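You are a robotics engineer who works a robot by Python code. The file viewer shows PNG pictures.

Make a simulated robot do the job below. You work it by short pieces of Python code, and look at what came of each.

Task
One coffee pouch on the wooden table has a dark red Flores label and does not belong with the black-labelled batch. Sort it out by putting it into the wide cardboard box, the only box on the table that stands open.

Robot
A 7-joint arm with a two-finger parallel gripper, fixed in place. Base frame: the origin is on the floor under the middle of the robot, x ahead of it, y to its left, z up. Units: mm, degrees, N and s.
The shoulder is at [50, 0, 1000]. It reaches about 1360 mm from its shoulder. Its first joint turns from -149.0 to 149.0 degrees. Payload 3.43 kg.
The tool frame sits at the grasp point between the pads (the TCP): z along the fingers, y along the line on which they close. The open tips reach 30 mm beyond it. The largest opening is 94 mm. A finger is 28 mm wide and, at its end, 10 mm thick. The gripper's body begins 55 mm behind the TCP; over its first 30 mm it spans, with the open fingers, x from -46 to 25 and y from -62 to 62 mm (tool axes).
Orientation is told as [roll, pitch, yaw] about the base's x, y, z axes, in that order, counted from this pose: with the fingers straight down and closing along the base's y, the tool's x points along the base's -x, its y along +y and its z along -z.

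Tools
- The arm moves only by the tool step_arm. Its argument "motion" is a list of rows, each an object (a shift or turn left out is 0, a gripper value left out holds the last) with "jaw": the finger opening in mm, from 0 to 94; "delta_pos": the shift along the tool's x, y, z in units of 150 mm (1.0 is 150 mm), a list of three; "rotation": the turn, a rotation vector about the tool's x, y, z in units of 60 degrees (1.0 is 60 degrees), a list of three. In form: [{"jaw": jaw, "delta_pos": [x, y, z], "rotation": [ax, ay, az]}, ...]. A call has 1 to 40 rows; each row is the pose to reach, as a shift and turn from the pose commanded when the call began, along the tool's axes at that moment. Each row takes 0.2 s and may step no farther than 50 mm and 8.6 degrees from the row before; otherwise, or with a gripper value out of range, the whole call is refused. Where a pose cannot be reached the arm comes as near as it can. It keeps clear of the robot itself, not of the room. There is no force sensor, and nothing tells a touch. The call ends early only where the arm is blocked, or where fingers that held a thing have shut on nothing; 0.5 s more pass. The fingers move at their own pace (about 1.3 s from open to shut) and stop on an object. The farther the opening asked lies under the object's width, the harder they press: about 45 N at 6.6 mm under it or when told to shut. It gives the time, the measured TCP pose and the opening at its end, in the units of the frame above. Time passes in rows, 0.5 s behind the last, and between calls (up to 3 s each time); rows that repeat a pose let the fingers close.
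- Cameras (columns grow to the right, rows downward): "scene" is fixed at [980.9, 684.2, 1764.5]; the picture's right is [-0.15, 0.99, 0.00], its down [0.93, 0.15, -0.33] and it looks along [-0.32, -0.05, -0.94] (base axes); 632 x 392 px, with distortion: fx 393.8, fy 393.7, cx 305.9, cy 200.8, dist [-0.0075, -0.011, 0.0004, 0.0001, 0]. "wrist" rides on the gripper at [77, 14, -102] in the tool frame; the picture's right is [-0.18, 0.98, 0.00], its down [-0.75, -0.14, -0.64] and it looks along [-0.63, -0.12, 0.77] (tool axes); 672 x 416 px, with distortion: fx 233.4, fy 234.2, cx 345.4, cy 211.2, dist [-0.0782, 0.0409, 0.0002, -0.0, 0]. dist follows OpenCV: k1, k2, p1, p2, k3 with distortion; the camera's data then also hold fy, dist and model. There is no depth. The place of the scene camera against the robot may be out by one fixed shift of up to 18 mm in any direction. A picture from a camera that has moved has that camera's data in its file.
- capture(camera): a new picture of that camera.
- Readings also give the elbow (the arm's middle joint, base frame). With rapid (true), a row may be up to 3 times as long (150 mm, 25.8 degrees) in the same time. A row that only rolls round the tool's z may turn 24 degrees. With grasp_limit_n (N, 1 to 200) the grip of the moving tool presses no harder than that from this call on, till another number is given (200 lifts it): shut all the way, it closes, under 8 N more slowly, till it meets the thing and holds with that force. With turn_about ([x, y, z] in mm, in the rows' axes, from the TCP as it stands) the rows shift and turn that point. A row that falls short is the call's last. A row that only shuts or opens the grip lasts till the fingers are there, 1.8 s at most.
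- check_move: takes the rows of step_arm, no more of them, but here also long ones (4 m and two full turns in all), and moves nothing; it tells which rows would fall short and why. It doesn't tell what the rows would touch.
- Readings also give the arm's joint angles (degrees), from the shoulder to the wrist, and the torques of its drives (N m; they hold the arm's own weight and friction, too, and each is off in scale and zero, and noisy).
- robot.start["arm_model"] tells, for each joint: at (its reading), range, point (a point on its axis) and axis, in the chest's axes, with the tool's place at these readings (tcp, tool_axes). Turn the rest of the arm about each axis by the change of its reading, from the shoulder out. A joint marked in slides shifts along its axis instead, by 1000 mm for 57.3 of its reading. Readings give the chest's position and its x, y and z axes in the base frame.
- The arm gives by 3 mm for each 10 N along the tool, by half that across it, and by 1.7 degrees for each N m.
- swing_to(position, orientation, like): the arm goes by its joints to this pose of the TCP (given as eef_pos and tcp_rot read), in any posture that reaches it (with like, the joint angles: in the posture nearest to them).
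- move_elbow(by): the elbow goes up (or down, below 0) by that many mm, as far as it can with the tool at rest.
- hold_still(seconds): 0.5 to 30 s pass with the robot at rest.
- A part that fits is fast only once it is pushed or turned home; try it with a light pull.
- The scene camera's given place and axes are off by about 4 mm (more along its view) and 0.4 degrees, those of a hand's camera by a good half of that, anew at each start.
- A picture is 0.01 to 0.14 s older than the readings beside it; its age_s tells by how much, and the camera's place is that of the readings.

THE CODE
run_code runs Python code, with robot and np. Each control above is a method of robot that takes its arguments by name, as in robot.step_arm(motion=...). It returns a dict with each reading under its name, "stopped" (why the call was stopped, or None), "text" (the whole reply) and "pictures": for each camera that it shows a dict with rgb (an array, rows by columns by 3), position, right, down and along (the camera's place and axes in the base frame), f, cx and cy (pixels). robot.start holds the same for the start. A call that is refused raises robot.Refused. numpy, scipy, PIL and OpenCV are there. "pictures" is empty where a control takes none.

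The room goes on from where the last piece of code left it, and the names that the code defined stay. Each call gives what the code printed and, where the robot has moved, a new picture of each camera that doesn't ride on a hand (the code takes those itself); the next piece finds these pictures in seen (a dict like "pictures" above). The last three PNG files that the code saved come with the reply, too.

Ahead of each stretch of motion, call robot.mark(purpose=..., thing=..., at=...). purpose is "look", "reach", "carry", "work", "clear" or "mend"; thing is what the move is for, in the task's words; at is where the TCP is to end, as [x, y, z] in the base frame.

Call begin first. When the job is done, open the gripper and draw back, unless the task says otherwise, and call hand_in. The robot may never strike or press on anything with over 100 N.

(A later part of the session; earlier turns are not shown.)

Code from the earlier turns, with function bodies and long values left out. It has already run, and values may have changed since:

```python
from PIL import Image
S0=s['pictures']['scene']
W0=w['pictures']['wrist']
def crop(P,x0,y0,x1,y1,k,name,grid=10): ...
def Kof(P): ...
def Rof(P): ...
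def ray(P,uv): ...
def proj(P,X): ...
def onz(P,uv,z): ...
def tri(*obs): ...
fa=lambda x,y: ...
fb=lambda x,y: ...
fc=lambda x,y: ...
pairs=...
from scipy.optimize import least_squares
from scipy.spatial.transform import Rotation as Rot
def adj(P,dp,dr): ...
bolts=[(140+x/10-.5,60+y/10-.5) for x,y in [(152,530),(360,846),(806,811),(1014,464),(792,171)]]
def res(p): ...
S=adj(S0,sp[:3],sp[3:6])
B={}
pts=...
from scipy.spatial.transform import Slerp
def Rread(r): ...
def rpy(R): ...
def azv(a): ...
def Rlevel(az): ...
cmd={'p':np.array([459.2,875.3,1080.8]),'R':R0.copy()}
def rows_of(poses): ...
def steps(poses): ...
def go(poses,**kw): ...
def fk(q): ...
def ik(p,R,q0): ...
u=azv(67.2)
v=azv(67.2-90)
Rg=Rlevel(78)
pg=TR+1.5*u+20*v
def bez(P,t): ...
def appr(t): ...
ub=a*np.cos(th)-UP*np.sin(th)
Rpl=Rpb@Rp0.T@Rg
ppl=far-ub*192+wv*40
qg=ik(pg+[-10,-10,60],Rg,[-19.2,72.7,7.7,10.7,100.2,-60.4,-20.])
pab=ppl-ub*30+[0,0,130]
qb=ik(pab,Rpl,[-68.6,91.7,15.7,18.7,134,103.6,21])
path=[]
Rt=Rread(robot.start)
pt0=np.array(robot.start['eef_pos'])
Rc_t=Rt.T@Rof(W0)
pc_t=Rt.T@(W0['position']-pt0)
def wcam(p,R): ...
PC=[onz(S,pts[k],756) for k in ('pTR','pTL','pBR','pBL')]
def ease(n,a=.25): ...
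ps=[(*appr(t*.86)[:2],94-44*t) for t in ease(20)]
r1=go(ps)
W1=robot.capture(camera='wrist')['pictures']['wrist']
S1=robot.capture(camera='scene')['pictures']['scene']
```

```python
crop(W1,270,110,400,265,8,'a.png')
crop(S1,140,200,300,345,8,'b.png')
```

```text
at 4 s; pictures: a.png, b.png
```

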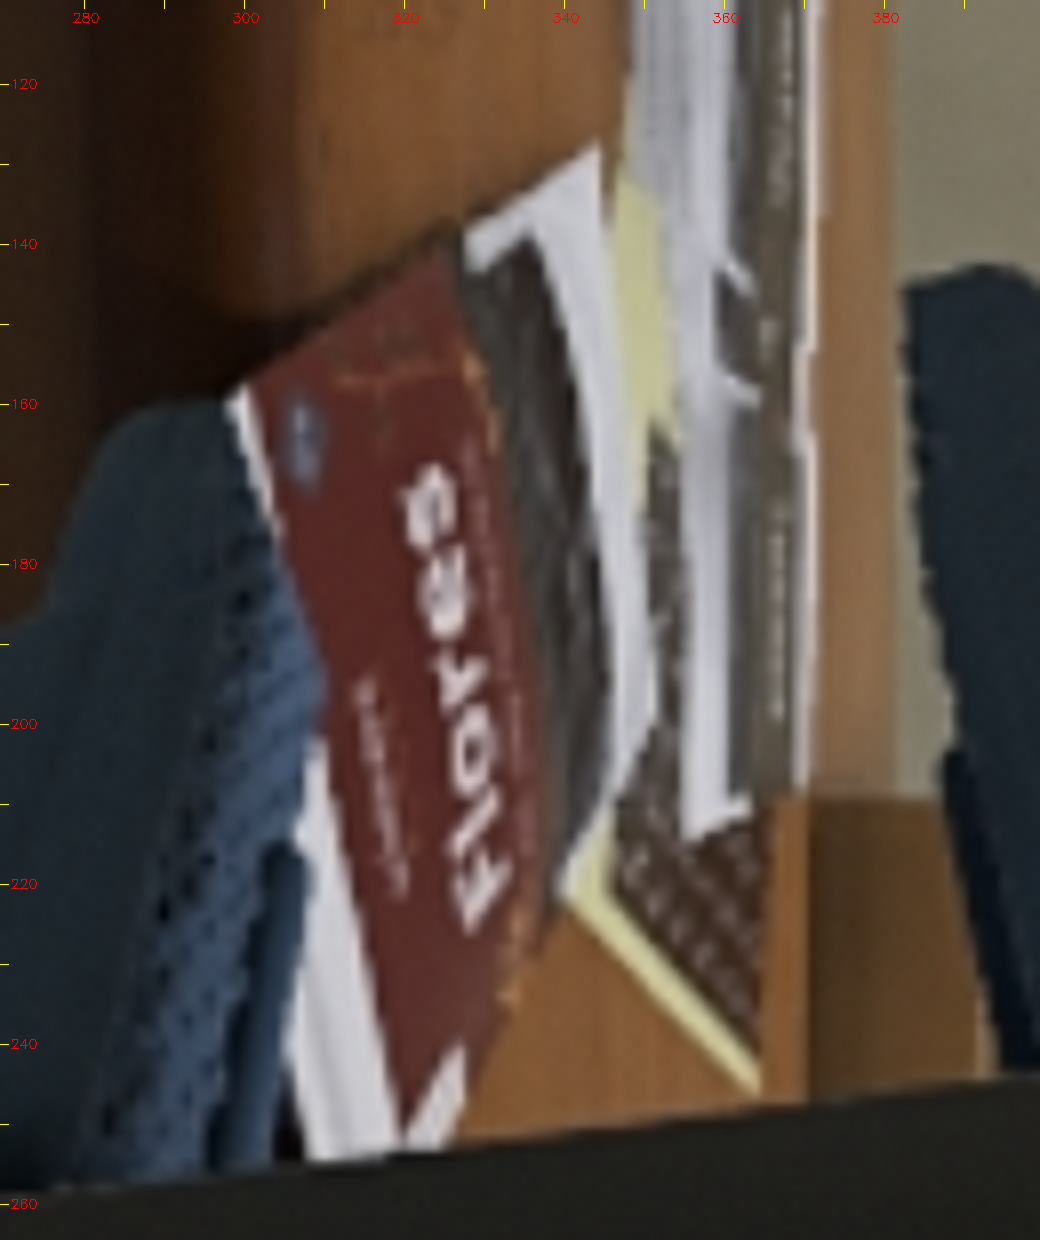

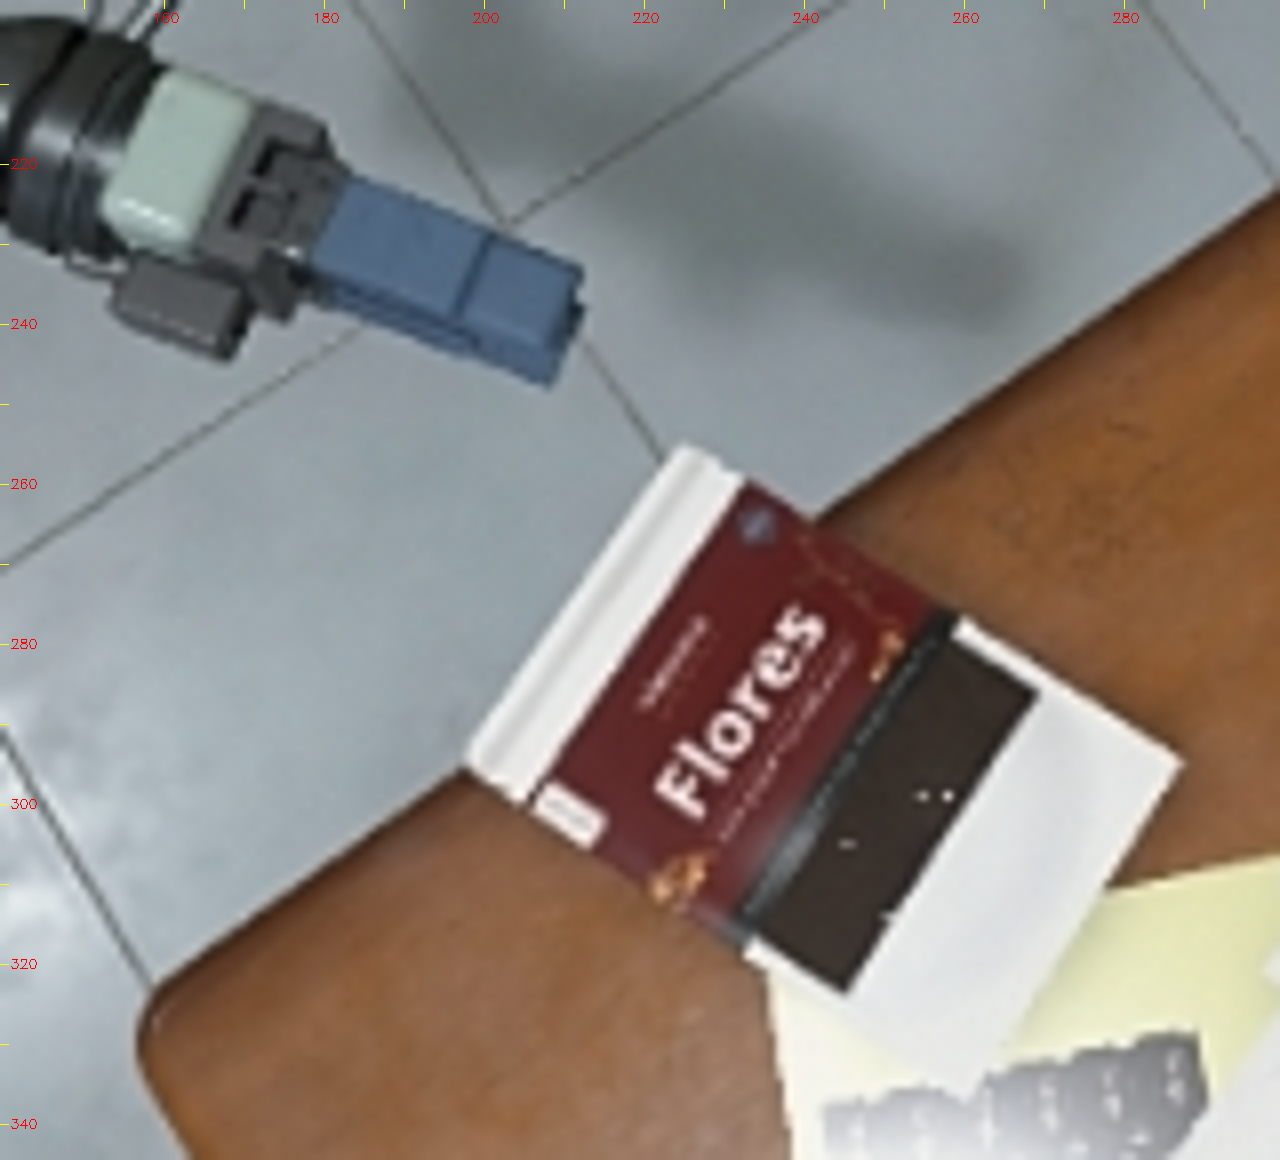

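```python
f1=lambda x,y:(270+x/8-.5,110+y/8-.5); f2=lambda x,y:(140+x/8-.5,200+y/8-.5)
pairs1={'lab_TR':(f2(746,480),f1(245,383)),'logo':(f2(757,526),f1(302,440)),'BR':(f2(1184,762),f1(598,142)),'lab_BR':(f2(958,615),f1(463,232)),'lab_BL':(f2(745,948),f1(560,900)),'F':(f2(693,818),f1(512,880)),'sheet':(fa(1254,265),(674/2,157/2))}
for k,(a_,b_) in pairs1.items(): print(k,*tri((S,a_),(W1,b_)))
p1=np.array(r1['eef_pos']);R1=Rread(r1)
for c in [(14,33,30),(-14,33,30),(-14,-25,30),(14,-25,30),(14,25,30)]:
    X=p1+R1@np.array(c); uv=proj(S,X)[0]; print(c,(uv-[140,200]+.5)*8,(proj(W1,X)[0]-[270,110]+.5)*8)
print(R1.T@(W1['position']-p1))
```

```text
lab_TR [824.2 481.6 753.6] [1.2 1.2]
logo [838.4 488.2 754.1] [1.5 1.5]
BR [890.3 636.2 754.5] [1.4 1.4]
lab_BR [856.2 557.5 754.4] [1.3 1.3]
lab_BL [966.7 510.7 754.1] [2.6 2.6]
F [930.9 488.1 758.8] [1.8 1.8]
sheet [829.2 673.7 749.2] [2.9 2.9]
(14, 33, 30) [575.4 277.2] [992.9 275.3]
(-14, 33, 30) [536.6 363.3] [1011.4  583. ]
(-14, -25, 30) [541.3 392.3] [350.  683.7]
(14, -25, 30) [577.9 310.7] [256.  401.1]
(14, 25, 30) [575.8 282. ] [887.7 292.6]
[  77.    15.1 -103.6]
at 4 s; pictures: none, as the robot has not moved
```

```python
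def wadj(Wp,r,x):
    R=Rread(r); return adj(Wp,R@x[:3],R@x[3:6])
views=[(W0,robot.start),(W1,r1)]
tracks={k:[('S',a_),(0,b_)] for k,(a_,b_) in pairs.items()}
for k,(a_,b_) in pairs1.items():
    tracks.setdefault(k,[('S',a_)]).append((1,b_))
known=[([459.,875.5-52,1051.5],[402.3,91],1.),([459.,875.5+52,1051.5],[452.2,97.3],1.),(p1+R1@[14,33,30],f2(584,266),.4),(p1+R1@[-14,-25,30],f2(551,387),.4)]
def cams(p):
    C={'S':adj(S0,p[:3],p[3:6])}
    for i,(Wp,r) in enumerate(views): C[i]=adj(wadj(Wp,r,p[6:12]),p[15+6*i:18+6*i],p[18+6*i:21+6*i])
    return C
def triw(obs):
    X,_=tri(*obs)
    A=np.zeros((3,3));b=np.zeros(3)
    for P,uv in obs:
        o_,d=ray(P,uv); M=(np.eye(3)-np.outer(d,d))*(P['f']/np.linalg.norm(X-o_))**2;A+=M;b+=M@o_
    return np.linalg.solve(A,b)
def res2(p):
    C=cams(p); r=list(p[:3]/10)+list(p[3:6]/.3)+list(p[6:9]/1.5)+list(p[9:12]/.2)
    for i in range(len(views)): r+=list(p[15+6*i:18+6*i]/.8)+list(p[18+6*i:21+6*i]/.1)
    for k,ob in tracks.items():
        X=triw([(C[c],uv) for c,uv in ob])
        for c,uv in ob: r+=list((proj(C[c],X)[0]-uv)/.6)
    for X,uv,sg in known: r+=list((proj(C['S'],X)[0]-uv)/sg)
    for i,b in enumerate(bolts):
        an=np.radians(p[12]+60*i); r+=list((proj(C['S'],[p[13]*np.cos(an),p[13]*np.sin(an),p[14]])[0]-b)/.7)
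    r.append((p[14]-30)/10)
    return np.array(r)
def bundle():
    o=least_squares(res2,np.r_[np.zeros(12),-76,215,30,np.zeros(6*len(views))],loss='soft_l1'); print(o.x.round(2).tolist(),o.cost)
    C=cams(o.x); X={k:triw([(C[c],uv) for c,uv in ob]) for k,ob in tracks.items()}
    for k in X: print(k,X[k],[np.linalg.norm(proj(C[c],X[k])[0]-uv).round(1).item() for c,uv in tracks[k]])
    return o.x,C,X
px,C,B=bundle(); S=C['S']
for k in ('pTR','pTL','pBR','pBL'): print(k,onz(S,pts[k],754))
for k in ('edge1','edge2','edge3','edge4','edge5'): X=onz(S,pts[k],744); print(k,X,X[0]+X[1])
```

```text
[2.1, 5.04, 3.73, 0.43, -0.12, -0.0, -0.06, 0.69, -0.22, -0.14, -0.01, -0.12, -76.01, 215.38, 46.29, 0.19, 0.31, 0.13, 0.04, -0.04, 0.03, -0.16, 0.07, -0.12, -0.01, 0.01, 0.04] 11.420992021367217
flapA_L [515.4 711.3 882.1] [0.1, 0.0]
flapA_R [395.2 892.6 889. ] [0.1, 0.1]
flapB_1 [415.8 952.3 893. ] [0.8, 0.4]
flapB_2 [ 539.6 1042.6  891. ] [0.0, 0.0]
rim_AB [427.4 920.8 812.1] [1.2, 0.8]
rim_AC [563.1 740.9 814.9] [0.7, 0.5]
flapC_1 [518.1 805.7 824.6] [0.1, 0.1]
slit [544.3 903.1 757.2] [0.4, 0.3]
sheet [830.2 671.6 750.8] [0.8, 0.6, 0.6]
flapD_L [664.2 818.1 894.2] [0.2, 0.1]
rim_CD [690.6 833.6 819.1] [0.1, 0.1]
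lab_TR [825.1 481.1 754.8] [0.3, 0.1]
logo [839.5 487.6 755.3] [0.2, 0.1]
BR [891.5 635.8 756. ] [0.2, 0.1]
lab_BR [857.3 557.  755.8] [0.3, 0.1]
lab_BL [968.9 510.1 755.6] [0.6, 0.3]
F [932.7 487.7 760.1] [0.1, 0.0]
pTR [816.  457.4 754. ]
pTL [925.3 411.1 754. ]
pBR [891.  635.6 754. ]
pBL [999.8 586.2 754. ]
edge1 [1007.   332.1  744. ] 1339.051217106462
edge2 [928.8 408.4 744. ] 1337.2454332220655
edge3 [832.7 504.1 744. ] 1336.766354527819
edge4 [754.  579.8 744. ] 1333.8053229862182
edge5 [579.9 752.4 744. ] 1332.3452860225643
at 4 s; pictures: none, as the robot has not moved
```

```python
TR=onz(S,pts['pTR'],755); pg=TR+1.0*u+20*v; pg[2]=755.5
ppre=pg-48*Rg[:,2]
def seg(ctrl,R1_,n,jaw=None,a=.3):
    s=Slerp([0,1],Rot.from_matrix([cmd['R'],R1_]))
    return [(bez([cmd['p']]+list(ctrl),t),s(min(t,1)).as_matrix(),jaw) for t in ease(n,a)]
ps=seg([pg-66*Rg[:,2]+[0,0,8],ppre],Rg,5,40); print(steps(ps))
r2=go(ps)
W2=robot.capture(camera='wrist')['pictures']['wrist']; S2=robot.capture(camera='scene')['pictures']['scene']
crop(W2,260,90,420,265,7,'a.png')
crop(S2,140,200,300,345,8,'b.png')
print(W2['position'],proj(W2,[TR,B['lab_TR'],B['BR']]))
```

```text
(np.float64(26.90189304322136), np.float64(3.62504150327072))
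t: 5.8
eef_pos: [824.6, 403.3, 756.6]
tcp_rot: [89.9, 0.0, -12.2]
grip_width: 39.8
joint angles: [-15.8, 72.3, 7.3, 9.9, 99.1, -63.4, -19.9]
joint torques: [-0.37, 22.54, -12.85, -4.88, 1.02, -0.67, 0.12]
elbow: [692.4, 182.4, 790.0]
joints allow a turn about the tool's z of: [190.0, -150.0]
chest position: [-0.3, 0.4, 1001.2]
chest axes: [[1.0, 0.0, 0.0], [0.0, 1.0, 0.0], [0.0, 0.0, 1.0]]
stopped None cmd [825.  403.8 755.5] [ 90.   0. -12.]
[728.2 319.9 769.8] [[339.6 131.4]
 [341.  124. ]
 [348.2 105.4]]
at 6 s; pictures: scene, a.png, b.png
```

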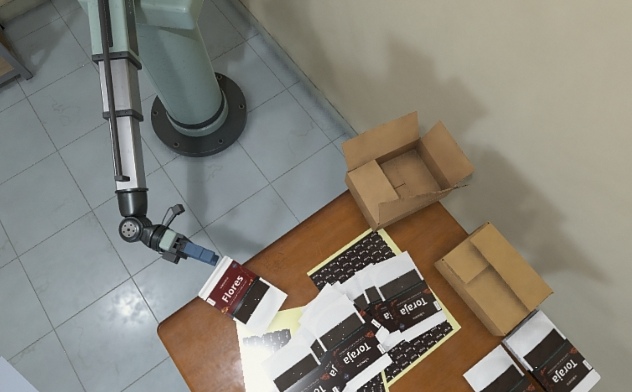

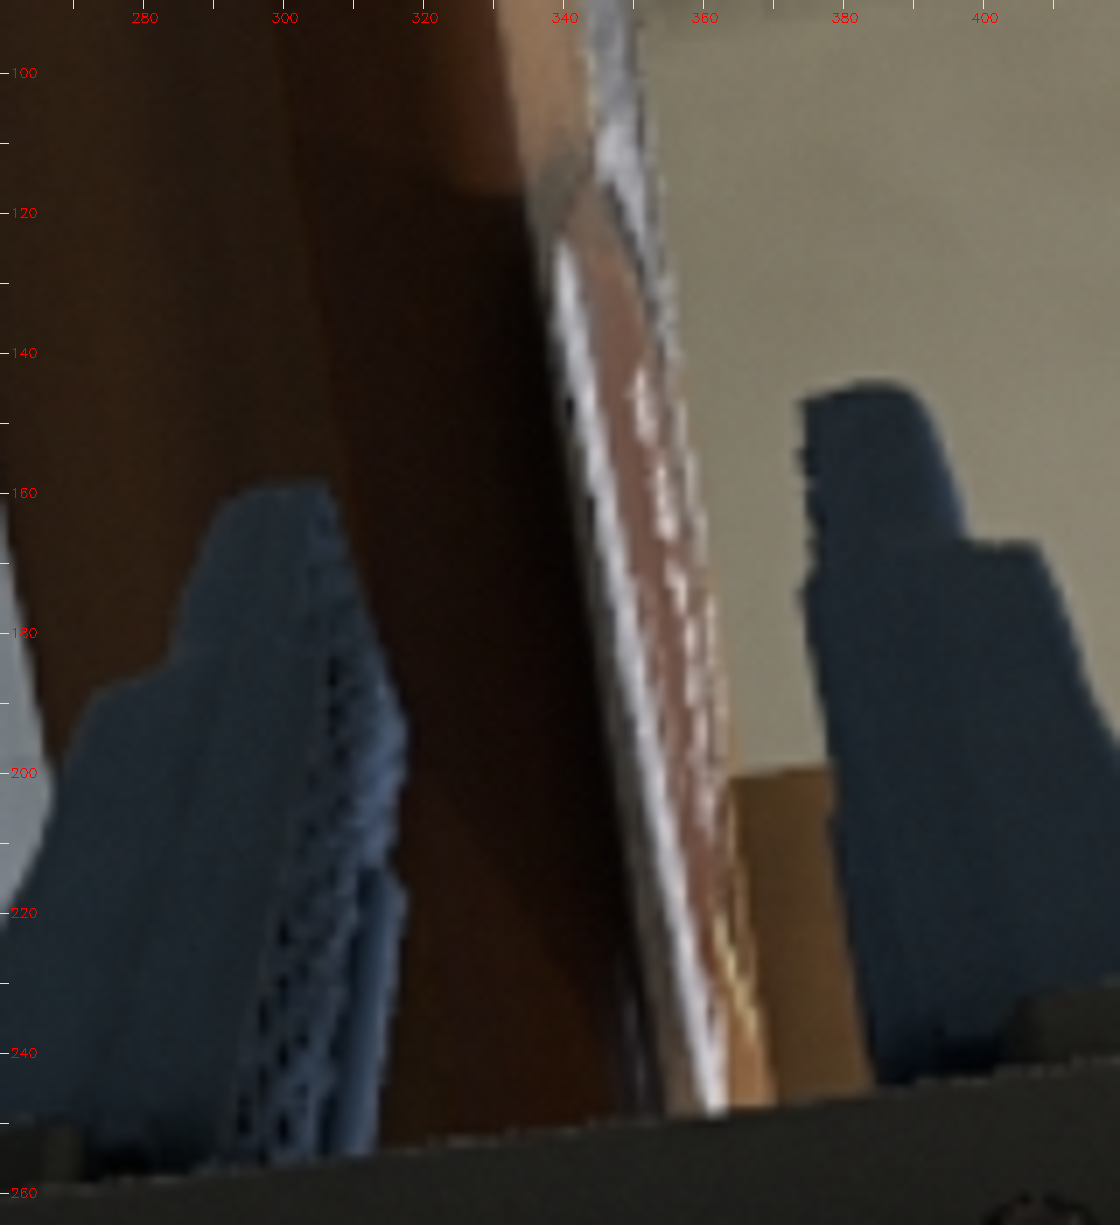

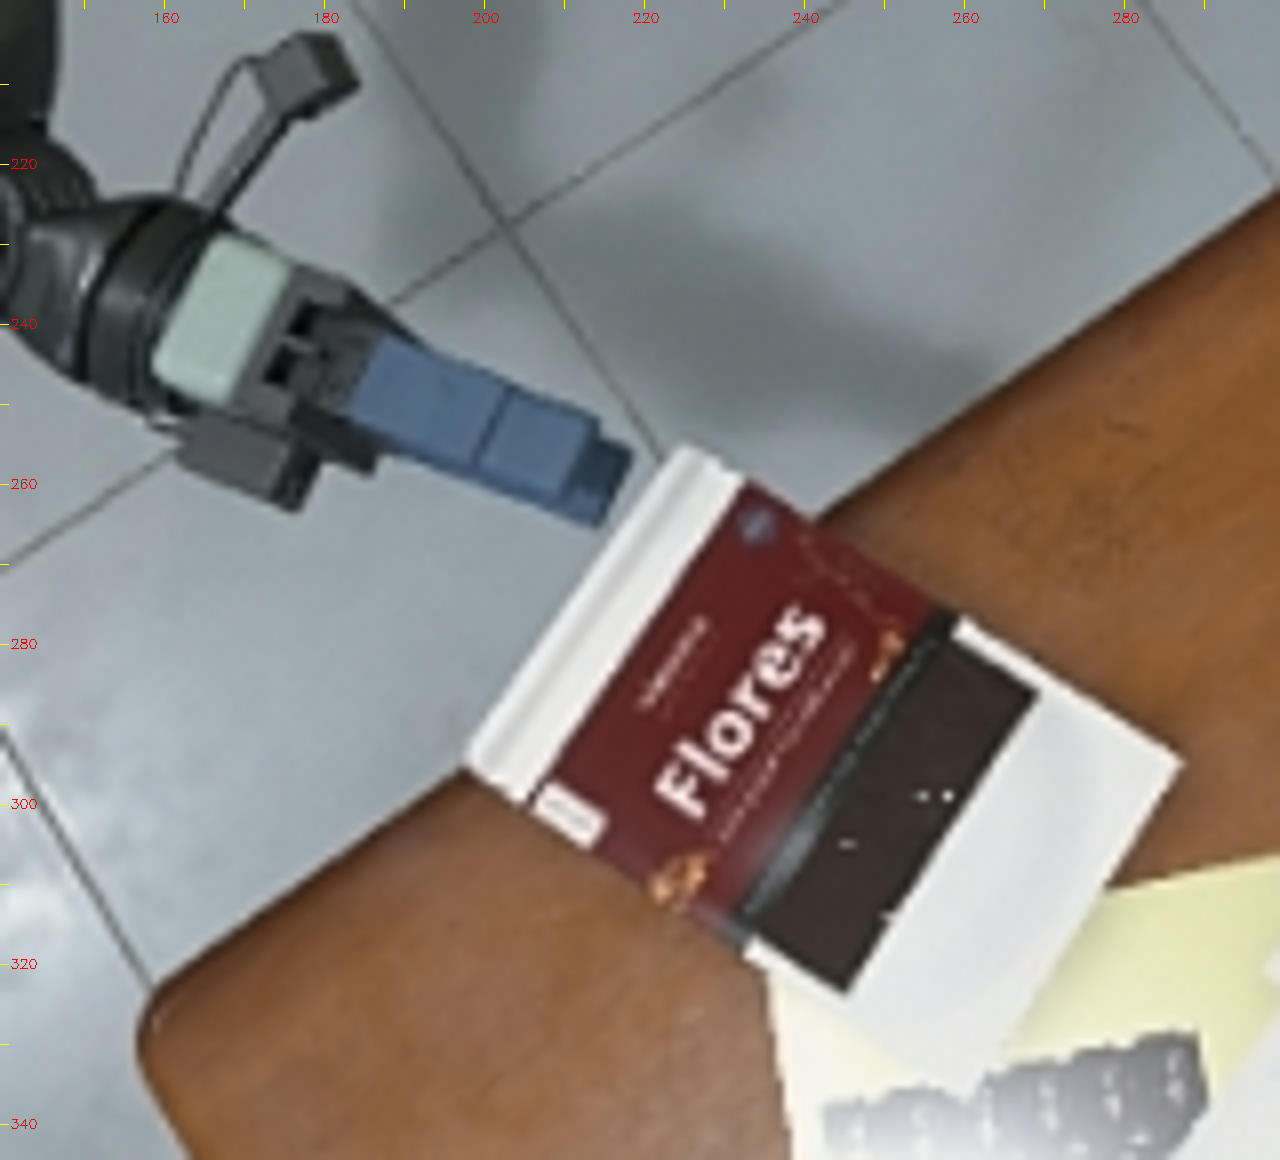

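```python
for uv in (f2(599,528),f2(633,453)):
    X=onz(S,uv,731); print(X,X[0]+X[1],Rg.T@(X-cmd['p']))
for k in ('edge2','edge3'):
    for z in (735,744,750): X=onz(S,pts[k],z); print(k,z,X[0]+X[1])
print(tri((S,pts['pTR']),(wadj(W2,r2,px[6:12]),(260+556/7-.5,90+292/7-.5))))
```

```text
[845.2 431.3 731. ] 1276.4198538796193 [-14.  -24.5  31. ]
[819.1 436.7 731. ] 1255.8036563351043 [ 12.7 -24.5  30.9]
edge2 735 1334.3018451920746
edge2 744 1337.2454332220655
edge2 750 1339.2078252420592
edge3 735 1333.8185568044385
edge3 744 1336.766354527819
edge3 750 1338.7315530100727
(array([816.3, 457.8, 755.7]), array([0., 0.]))
at 6 s; pictures: none, as the robot has not moved
```

```python
pg=ppre+44*Rg[:,2]
robot.mark(purpose='reach',thing='Flores coffee pouch',at=pg.round().tolist())
ps=seg([pg],Rg,4,40)
ps=[(p,R,j) for (p,R,_),j in zip(ps,(36,32,28,24))]+[(pg,Rg,0)]
r3=go(ps)
W3=robot.capture(camera='wrist')['pictures']['wrist']; S3=robot.capture(camera='scene')['pictures']['scene']
crop(W3,260,70,420,265,6,'a.png')
crop(S3,140,200,300,345,8,'b.png')
```

```text
t: 7.3
eef_pos: [833.7, 446.5, 756.0]
tcp_rot: [89.9, 0.0, -12.2]
grip_width: 5.4
joint angles: [-18.6, 72.8, 7.9, 10.4, 99.9, -60.7, -19.8]
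joint torques: [0.32, 23.61, -12.52, -4.48, 0.9, -0.77, 0.14]
elbow: [700.5, 219.7, 788.6]
joints allow a turn about the tool's z of: [190.0, -150.0]
chest position: [-0.3, 0.4, 1001.2]
chest axes: [[1.0, 0.0, 0.0], [0.0, 1.0, 0.0], [0.0, 0.0, 1.0]]
stopped None cmd [834.2 446.9 755.5] [ 90.   0. -12.]
at 9 s; pictures: scene, a.png, b.png
```

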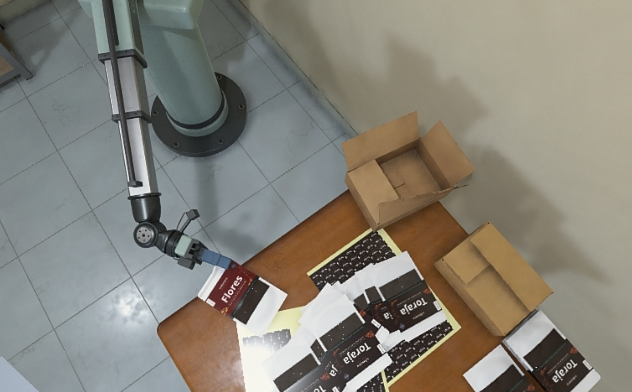

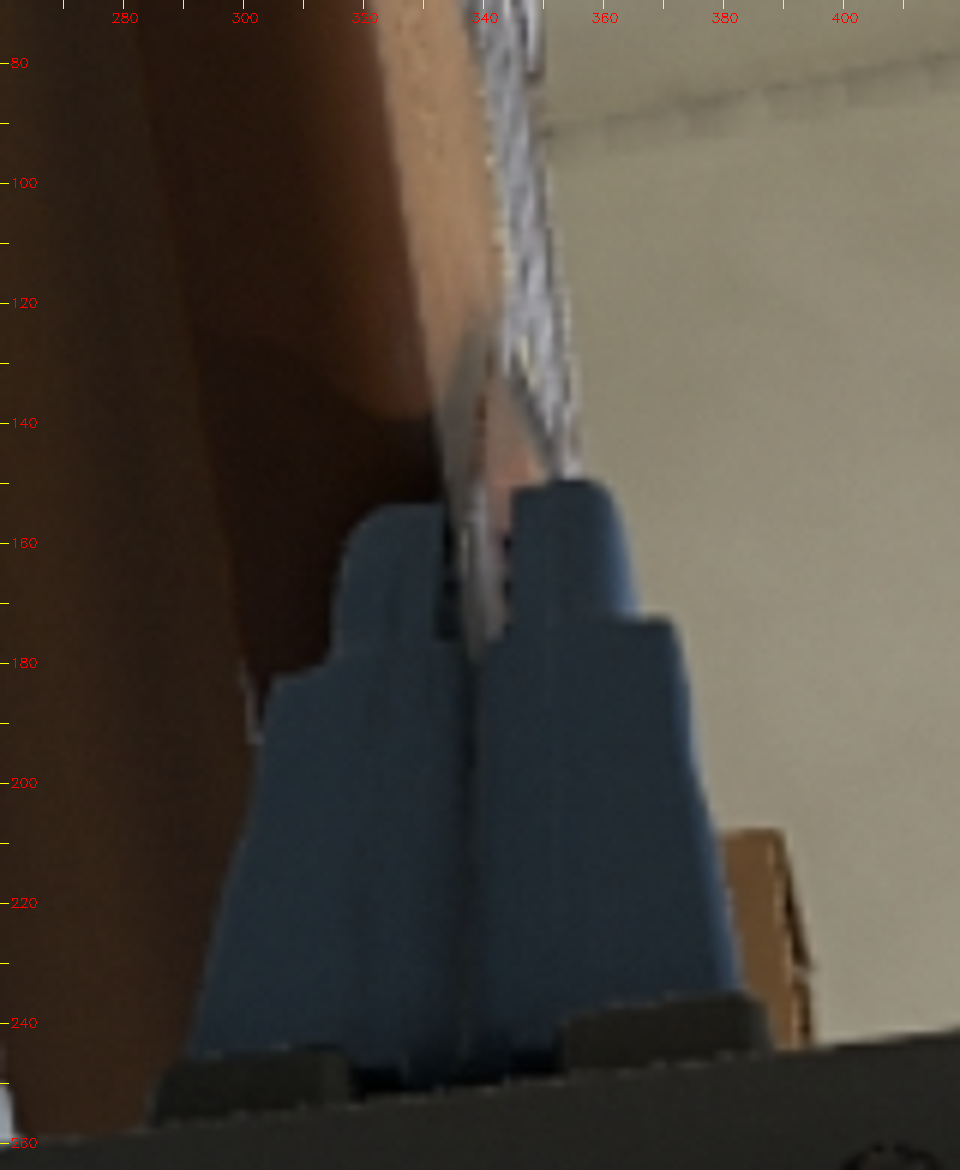

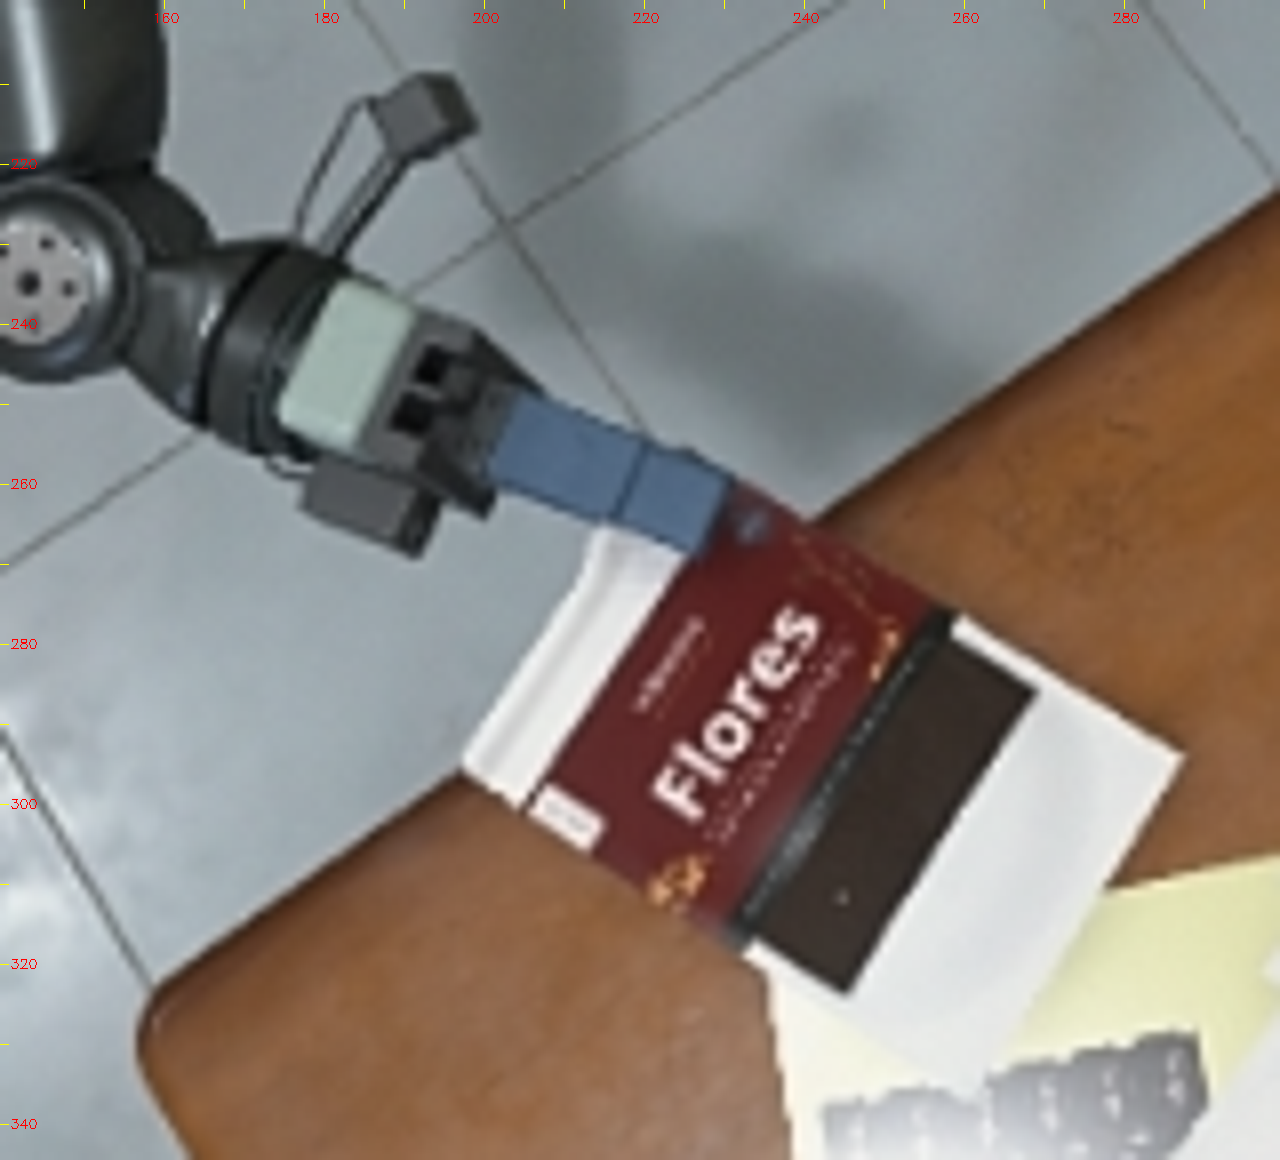

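```python
robot.mark(purpose='carry',thing='Flores coffee pouch',at=ppl.round().tolist())
pl=pg+[-8,-2,75]
ps=seg([pg+[-3,-3,30],pl],Rg,6,0,a=.4); print(steps(ps))
r4=go(ps)
W4=robot.capture(camera='wrist')['pictures']['wrist']; S4=robot.capture(camera='scene')['pictures']['scene']
crop(W4,240,50,420,265,5,'a.png')
crop(S4,130,200,290,355,8,'b.png')
```

```text
(np.float64(21.34532731048738), np.float64(2.643605377855922e-15))
t: 10.5
eef_pos: [826.1, 444.3, 830.7]
tcp_rot: [89.9, 0.0, -12.2]
grip_width: 7.9
joint angles: [-18.7, 77.7, 7.2, 9.6, 97.1, -59.9, -14.1]
joint torques: [-0.64, 23.64, -9.42, -3.06, 1.11, -0.68, 0.09]
elbow: [692.8, 216.3, 853.5]
joints allow a turn about the tool's z of: [180.0, -150.0]
chest position: [-0.3, 0.4, 1001.2]
chest axes: [[1.0, 0.0, 0.0], [0.0, 1.0, 0.0], [0.0, 0.0, 1.0]]
stopped None cmd [826.2 444.9 830.5] [ 90.  -0. -12.]
at 12 s; pictures: scene, a.png, b.png
```

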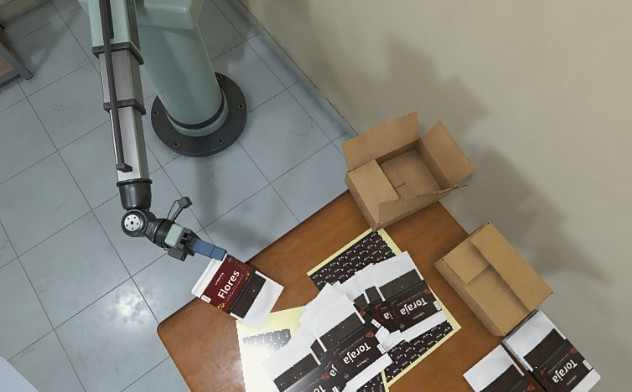

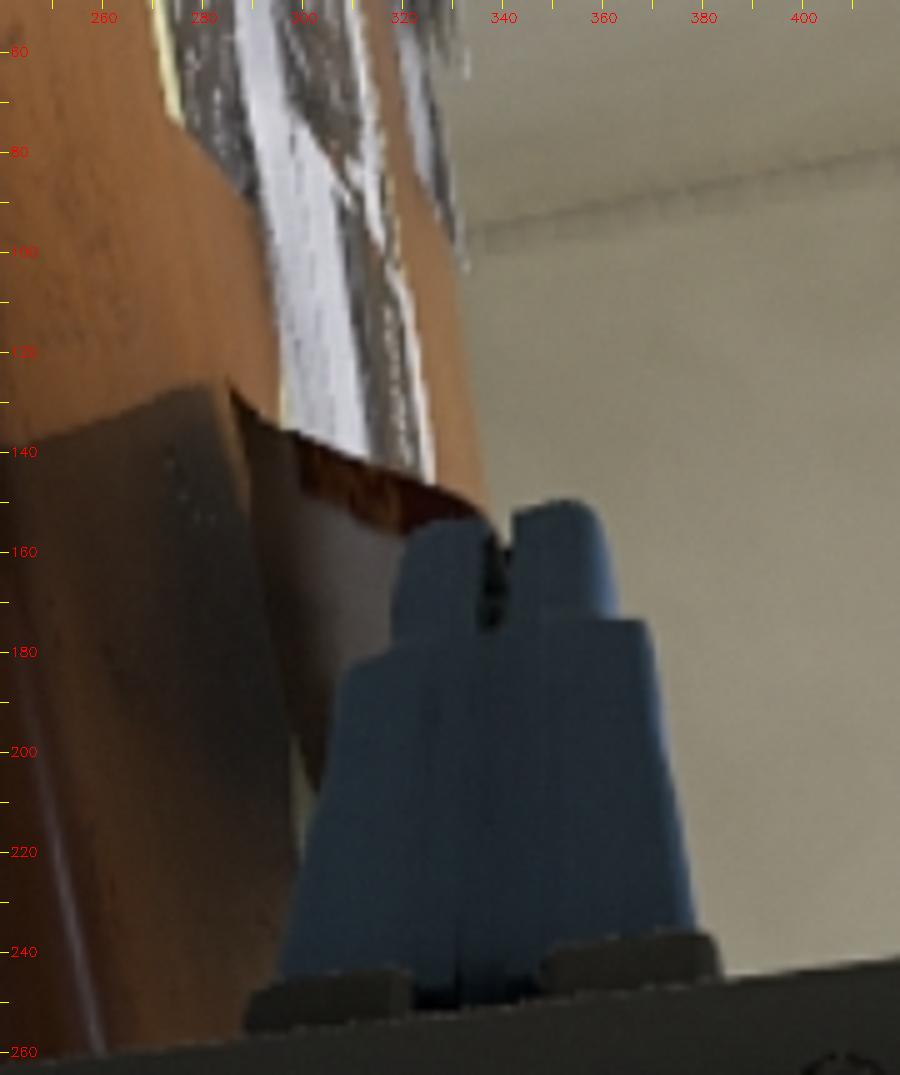

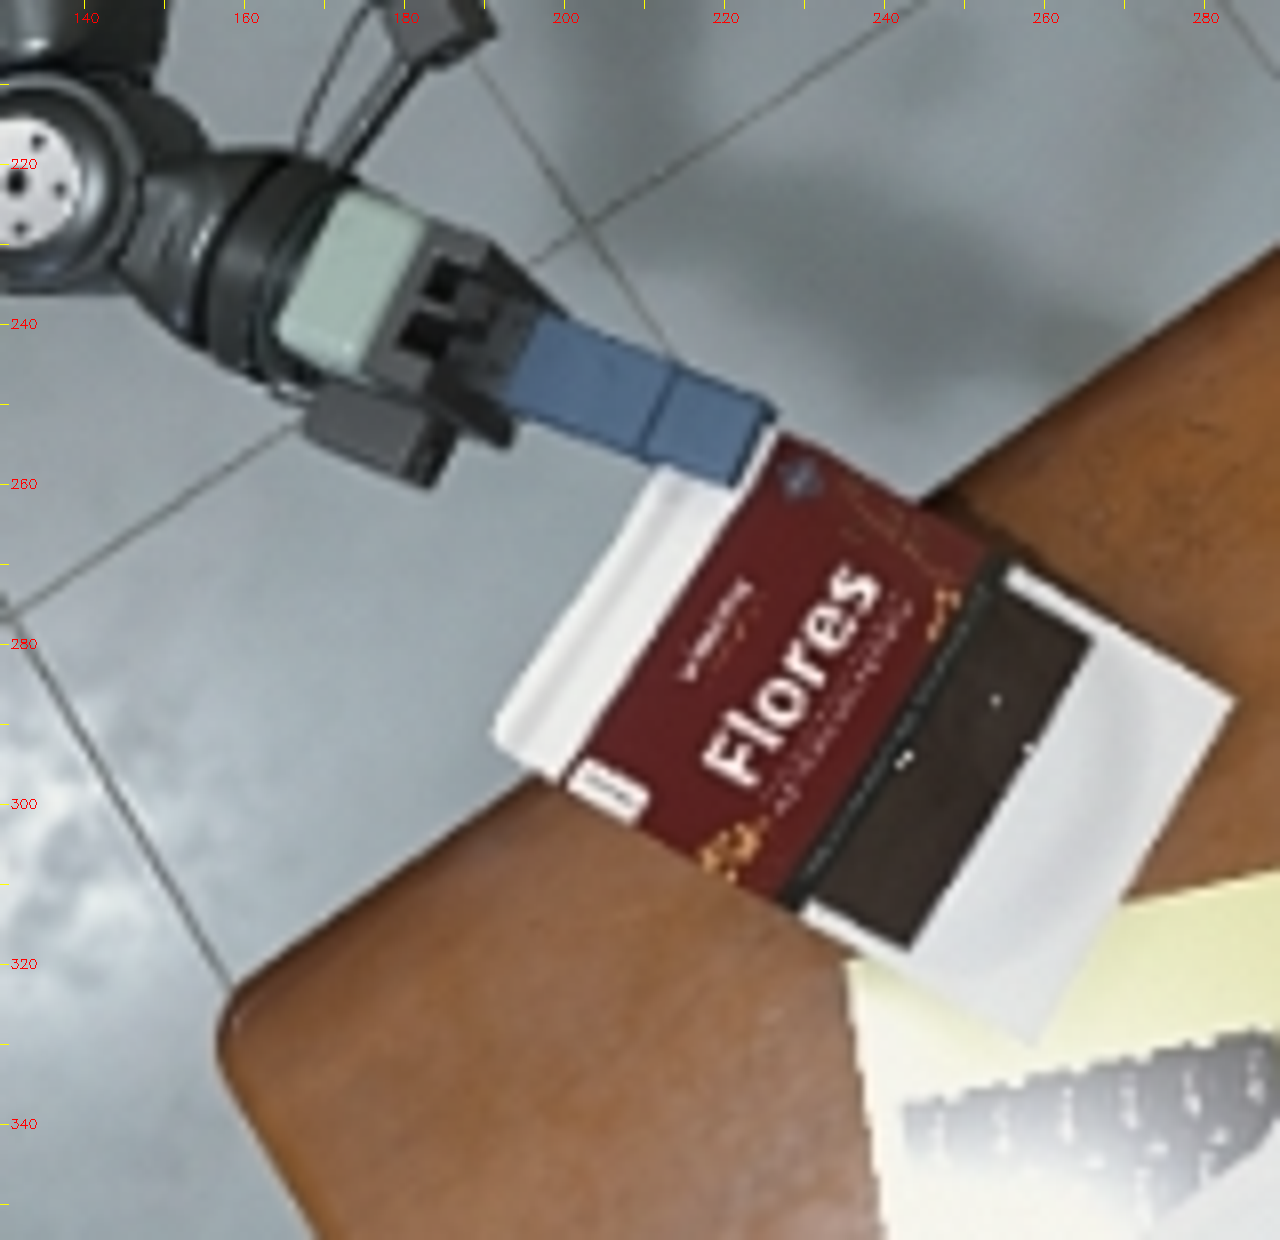

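```python
c=robot.capture(camera='wrist'); print(c['text'])
W4b=c['pictures']['wrist']; S4b=robot.capture(camera='scene')['pictures']['scene']
crop(W4b,270,110,390,220,9,'a.png')
g=dict(W4b); g['rgb']=(255*(W4b['rgb']/255.)**.5).astype(np.uint8); crop(g,270,110,390,220,9,'c.png')
crop(S4b,180,230,290,340,10,'b.png')
f4=lambda x,y:(130+x/8-.5,200+y/8-.5); f5=lambda x,y:(240+x/5-.5,50+y/5-.5)
Wc=wadj(W4,r4,px[6:12])
print(tri((S,f4(1237,702)),(Wc,f5(228,385))))
print(tri((S,f4(1010,563)),(Wc,f5(295,432))))
```

```text
taken
(array([875.6, 623.2, 753.4]), array([1.1, 1.1]))
(array([847.4, 549.2, 787.8]), array([0., 0.]))
at 12 s; pictures: a.png, c.png, b.png
```

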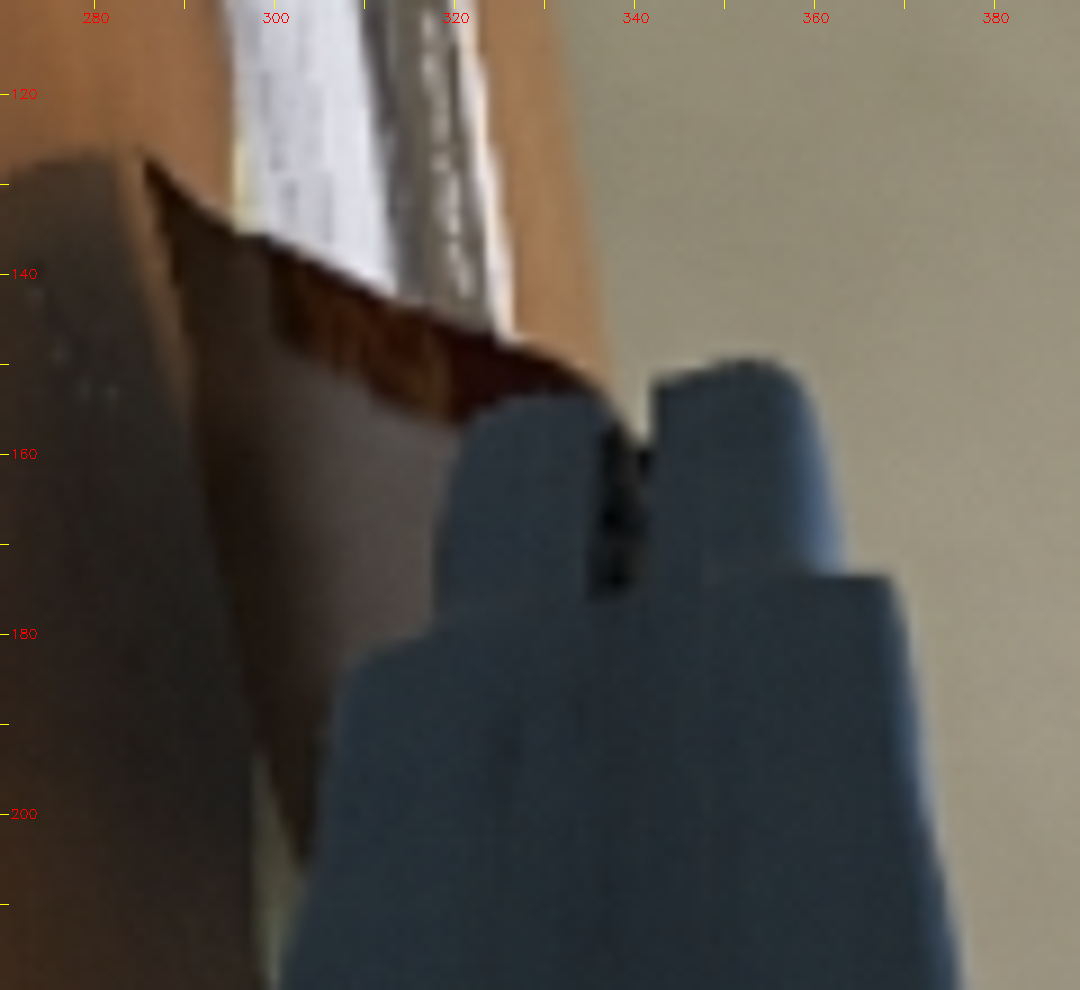

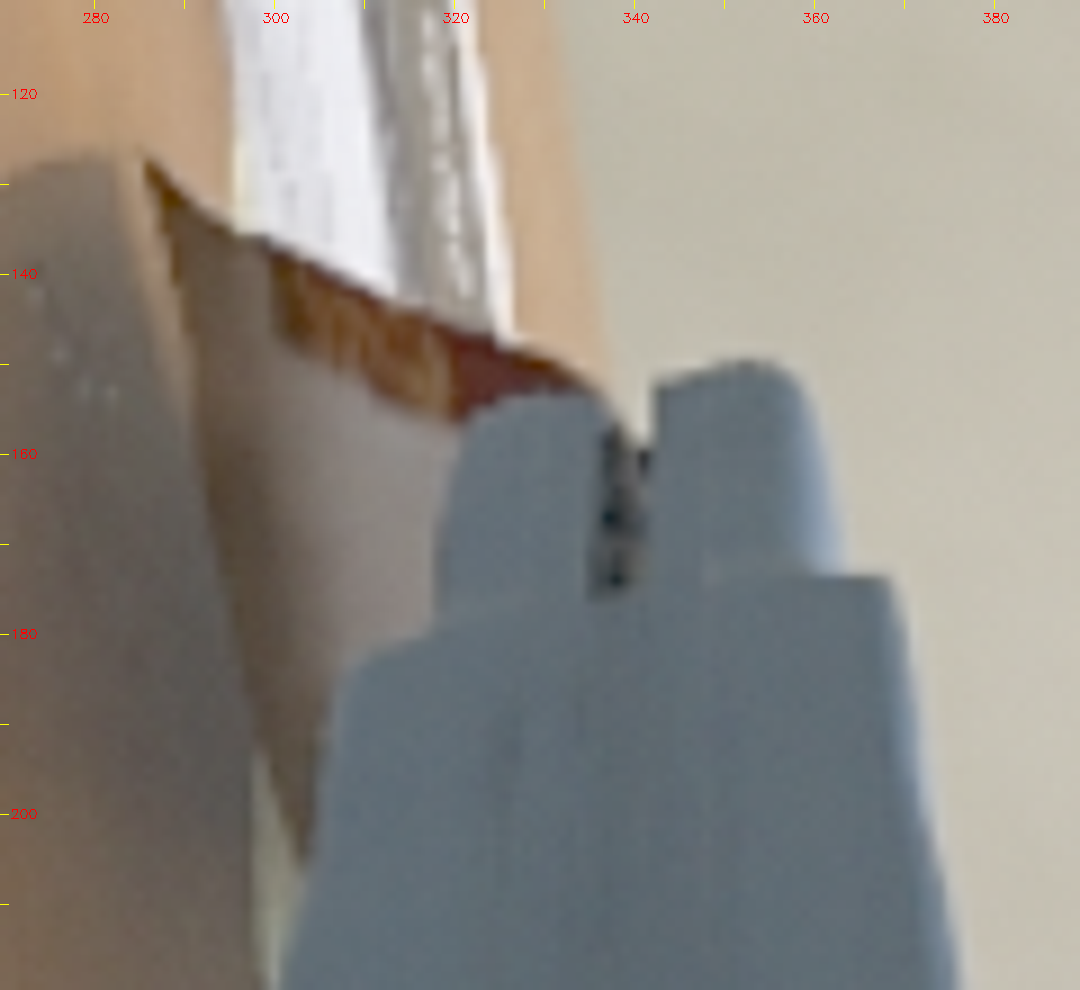

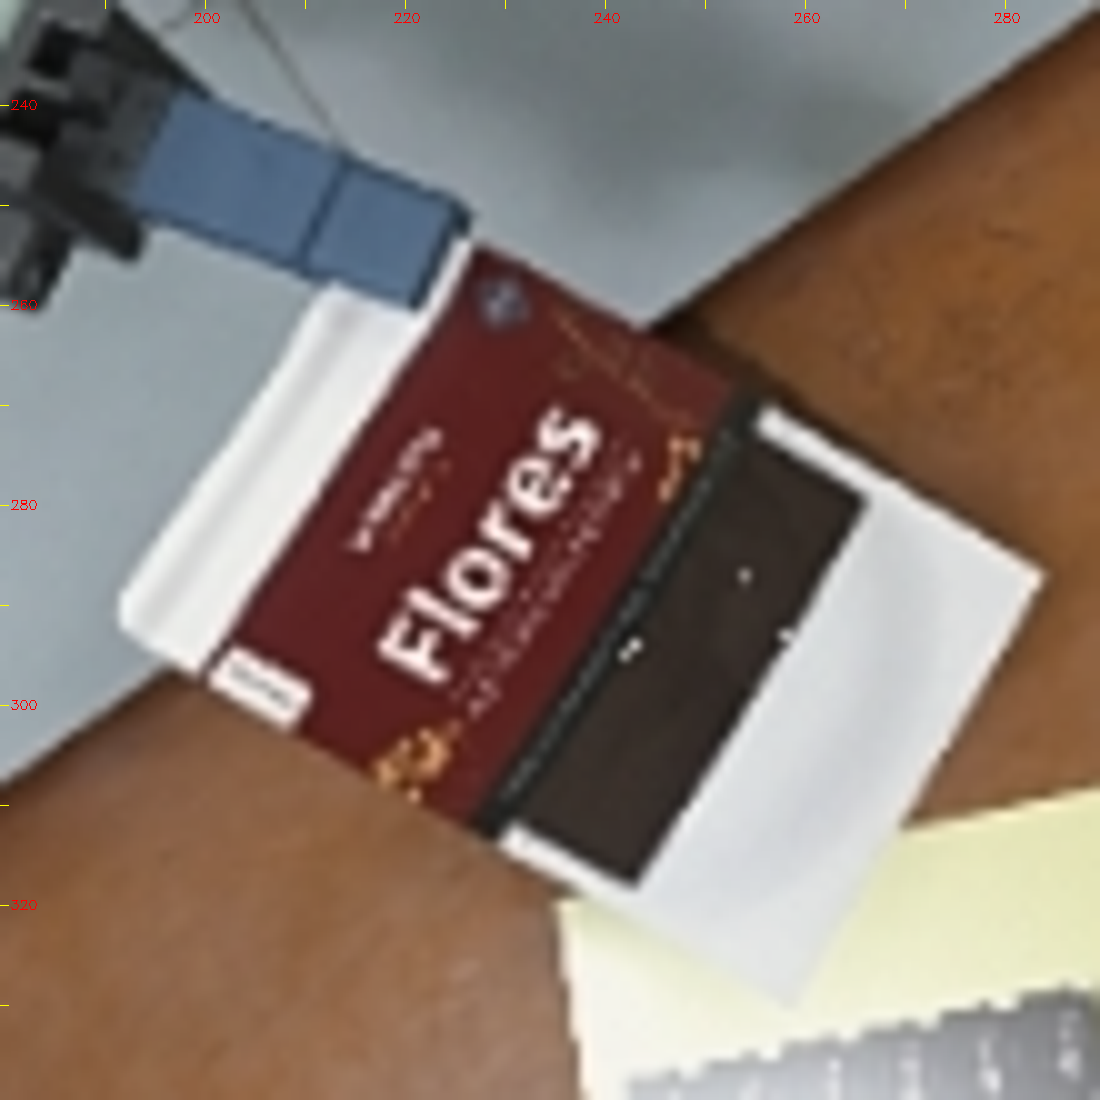

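```python
r5=robot.hold_still(seconds=0.5); print(r5['text'])
W5=robot.capture(camera='wrist')['pictures']['wrist']; S5=robot.capture(camera='scene')['pictures']['scene']
crop(W5,270,110,390,220,9,'a.png'); crop(S5,180,230,290,340,10,'b.png')
```

```text
t: 12.7
eef_pos: [826.1, 444.3, 830.7]
tcp_rot: [89.9, 0.0, -12.2]
grip_width: 2.0
joint angles: [-18.7, 77.7, 7.2, 9.6, 97.1, -59.9, -14.2]
joint torques: [-0.45, 23.3, -9.15, -2.75, 1.01, -0.69, 0.11]
elbow: [692.8, 216.3, 853.5]
chest position: [-0.3, 0.4, 1001.2]
chest axes: [[1.0, 0.0, 0.0], [0.0, 1.0, 0.0], [0.0, 0.0, 1.0]]
at 14 s; pictures: scene, a.png, b.png
```

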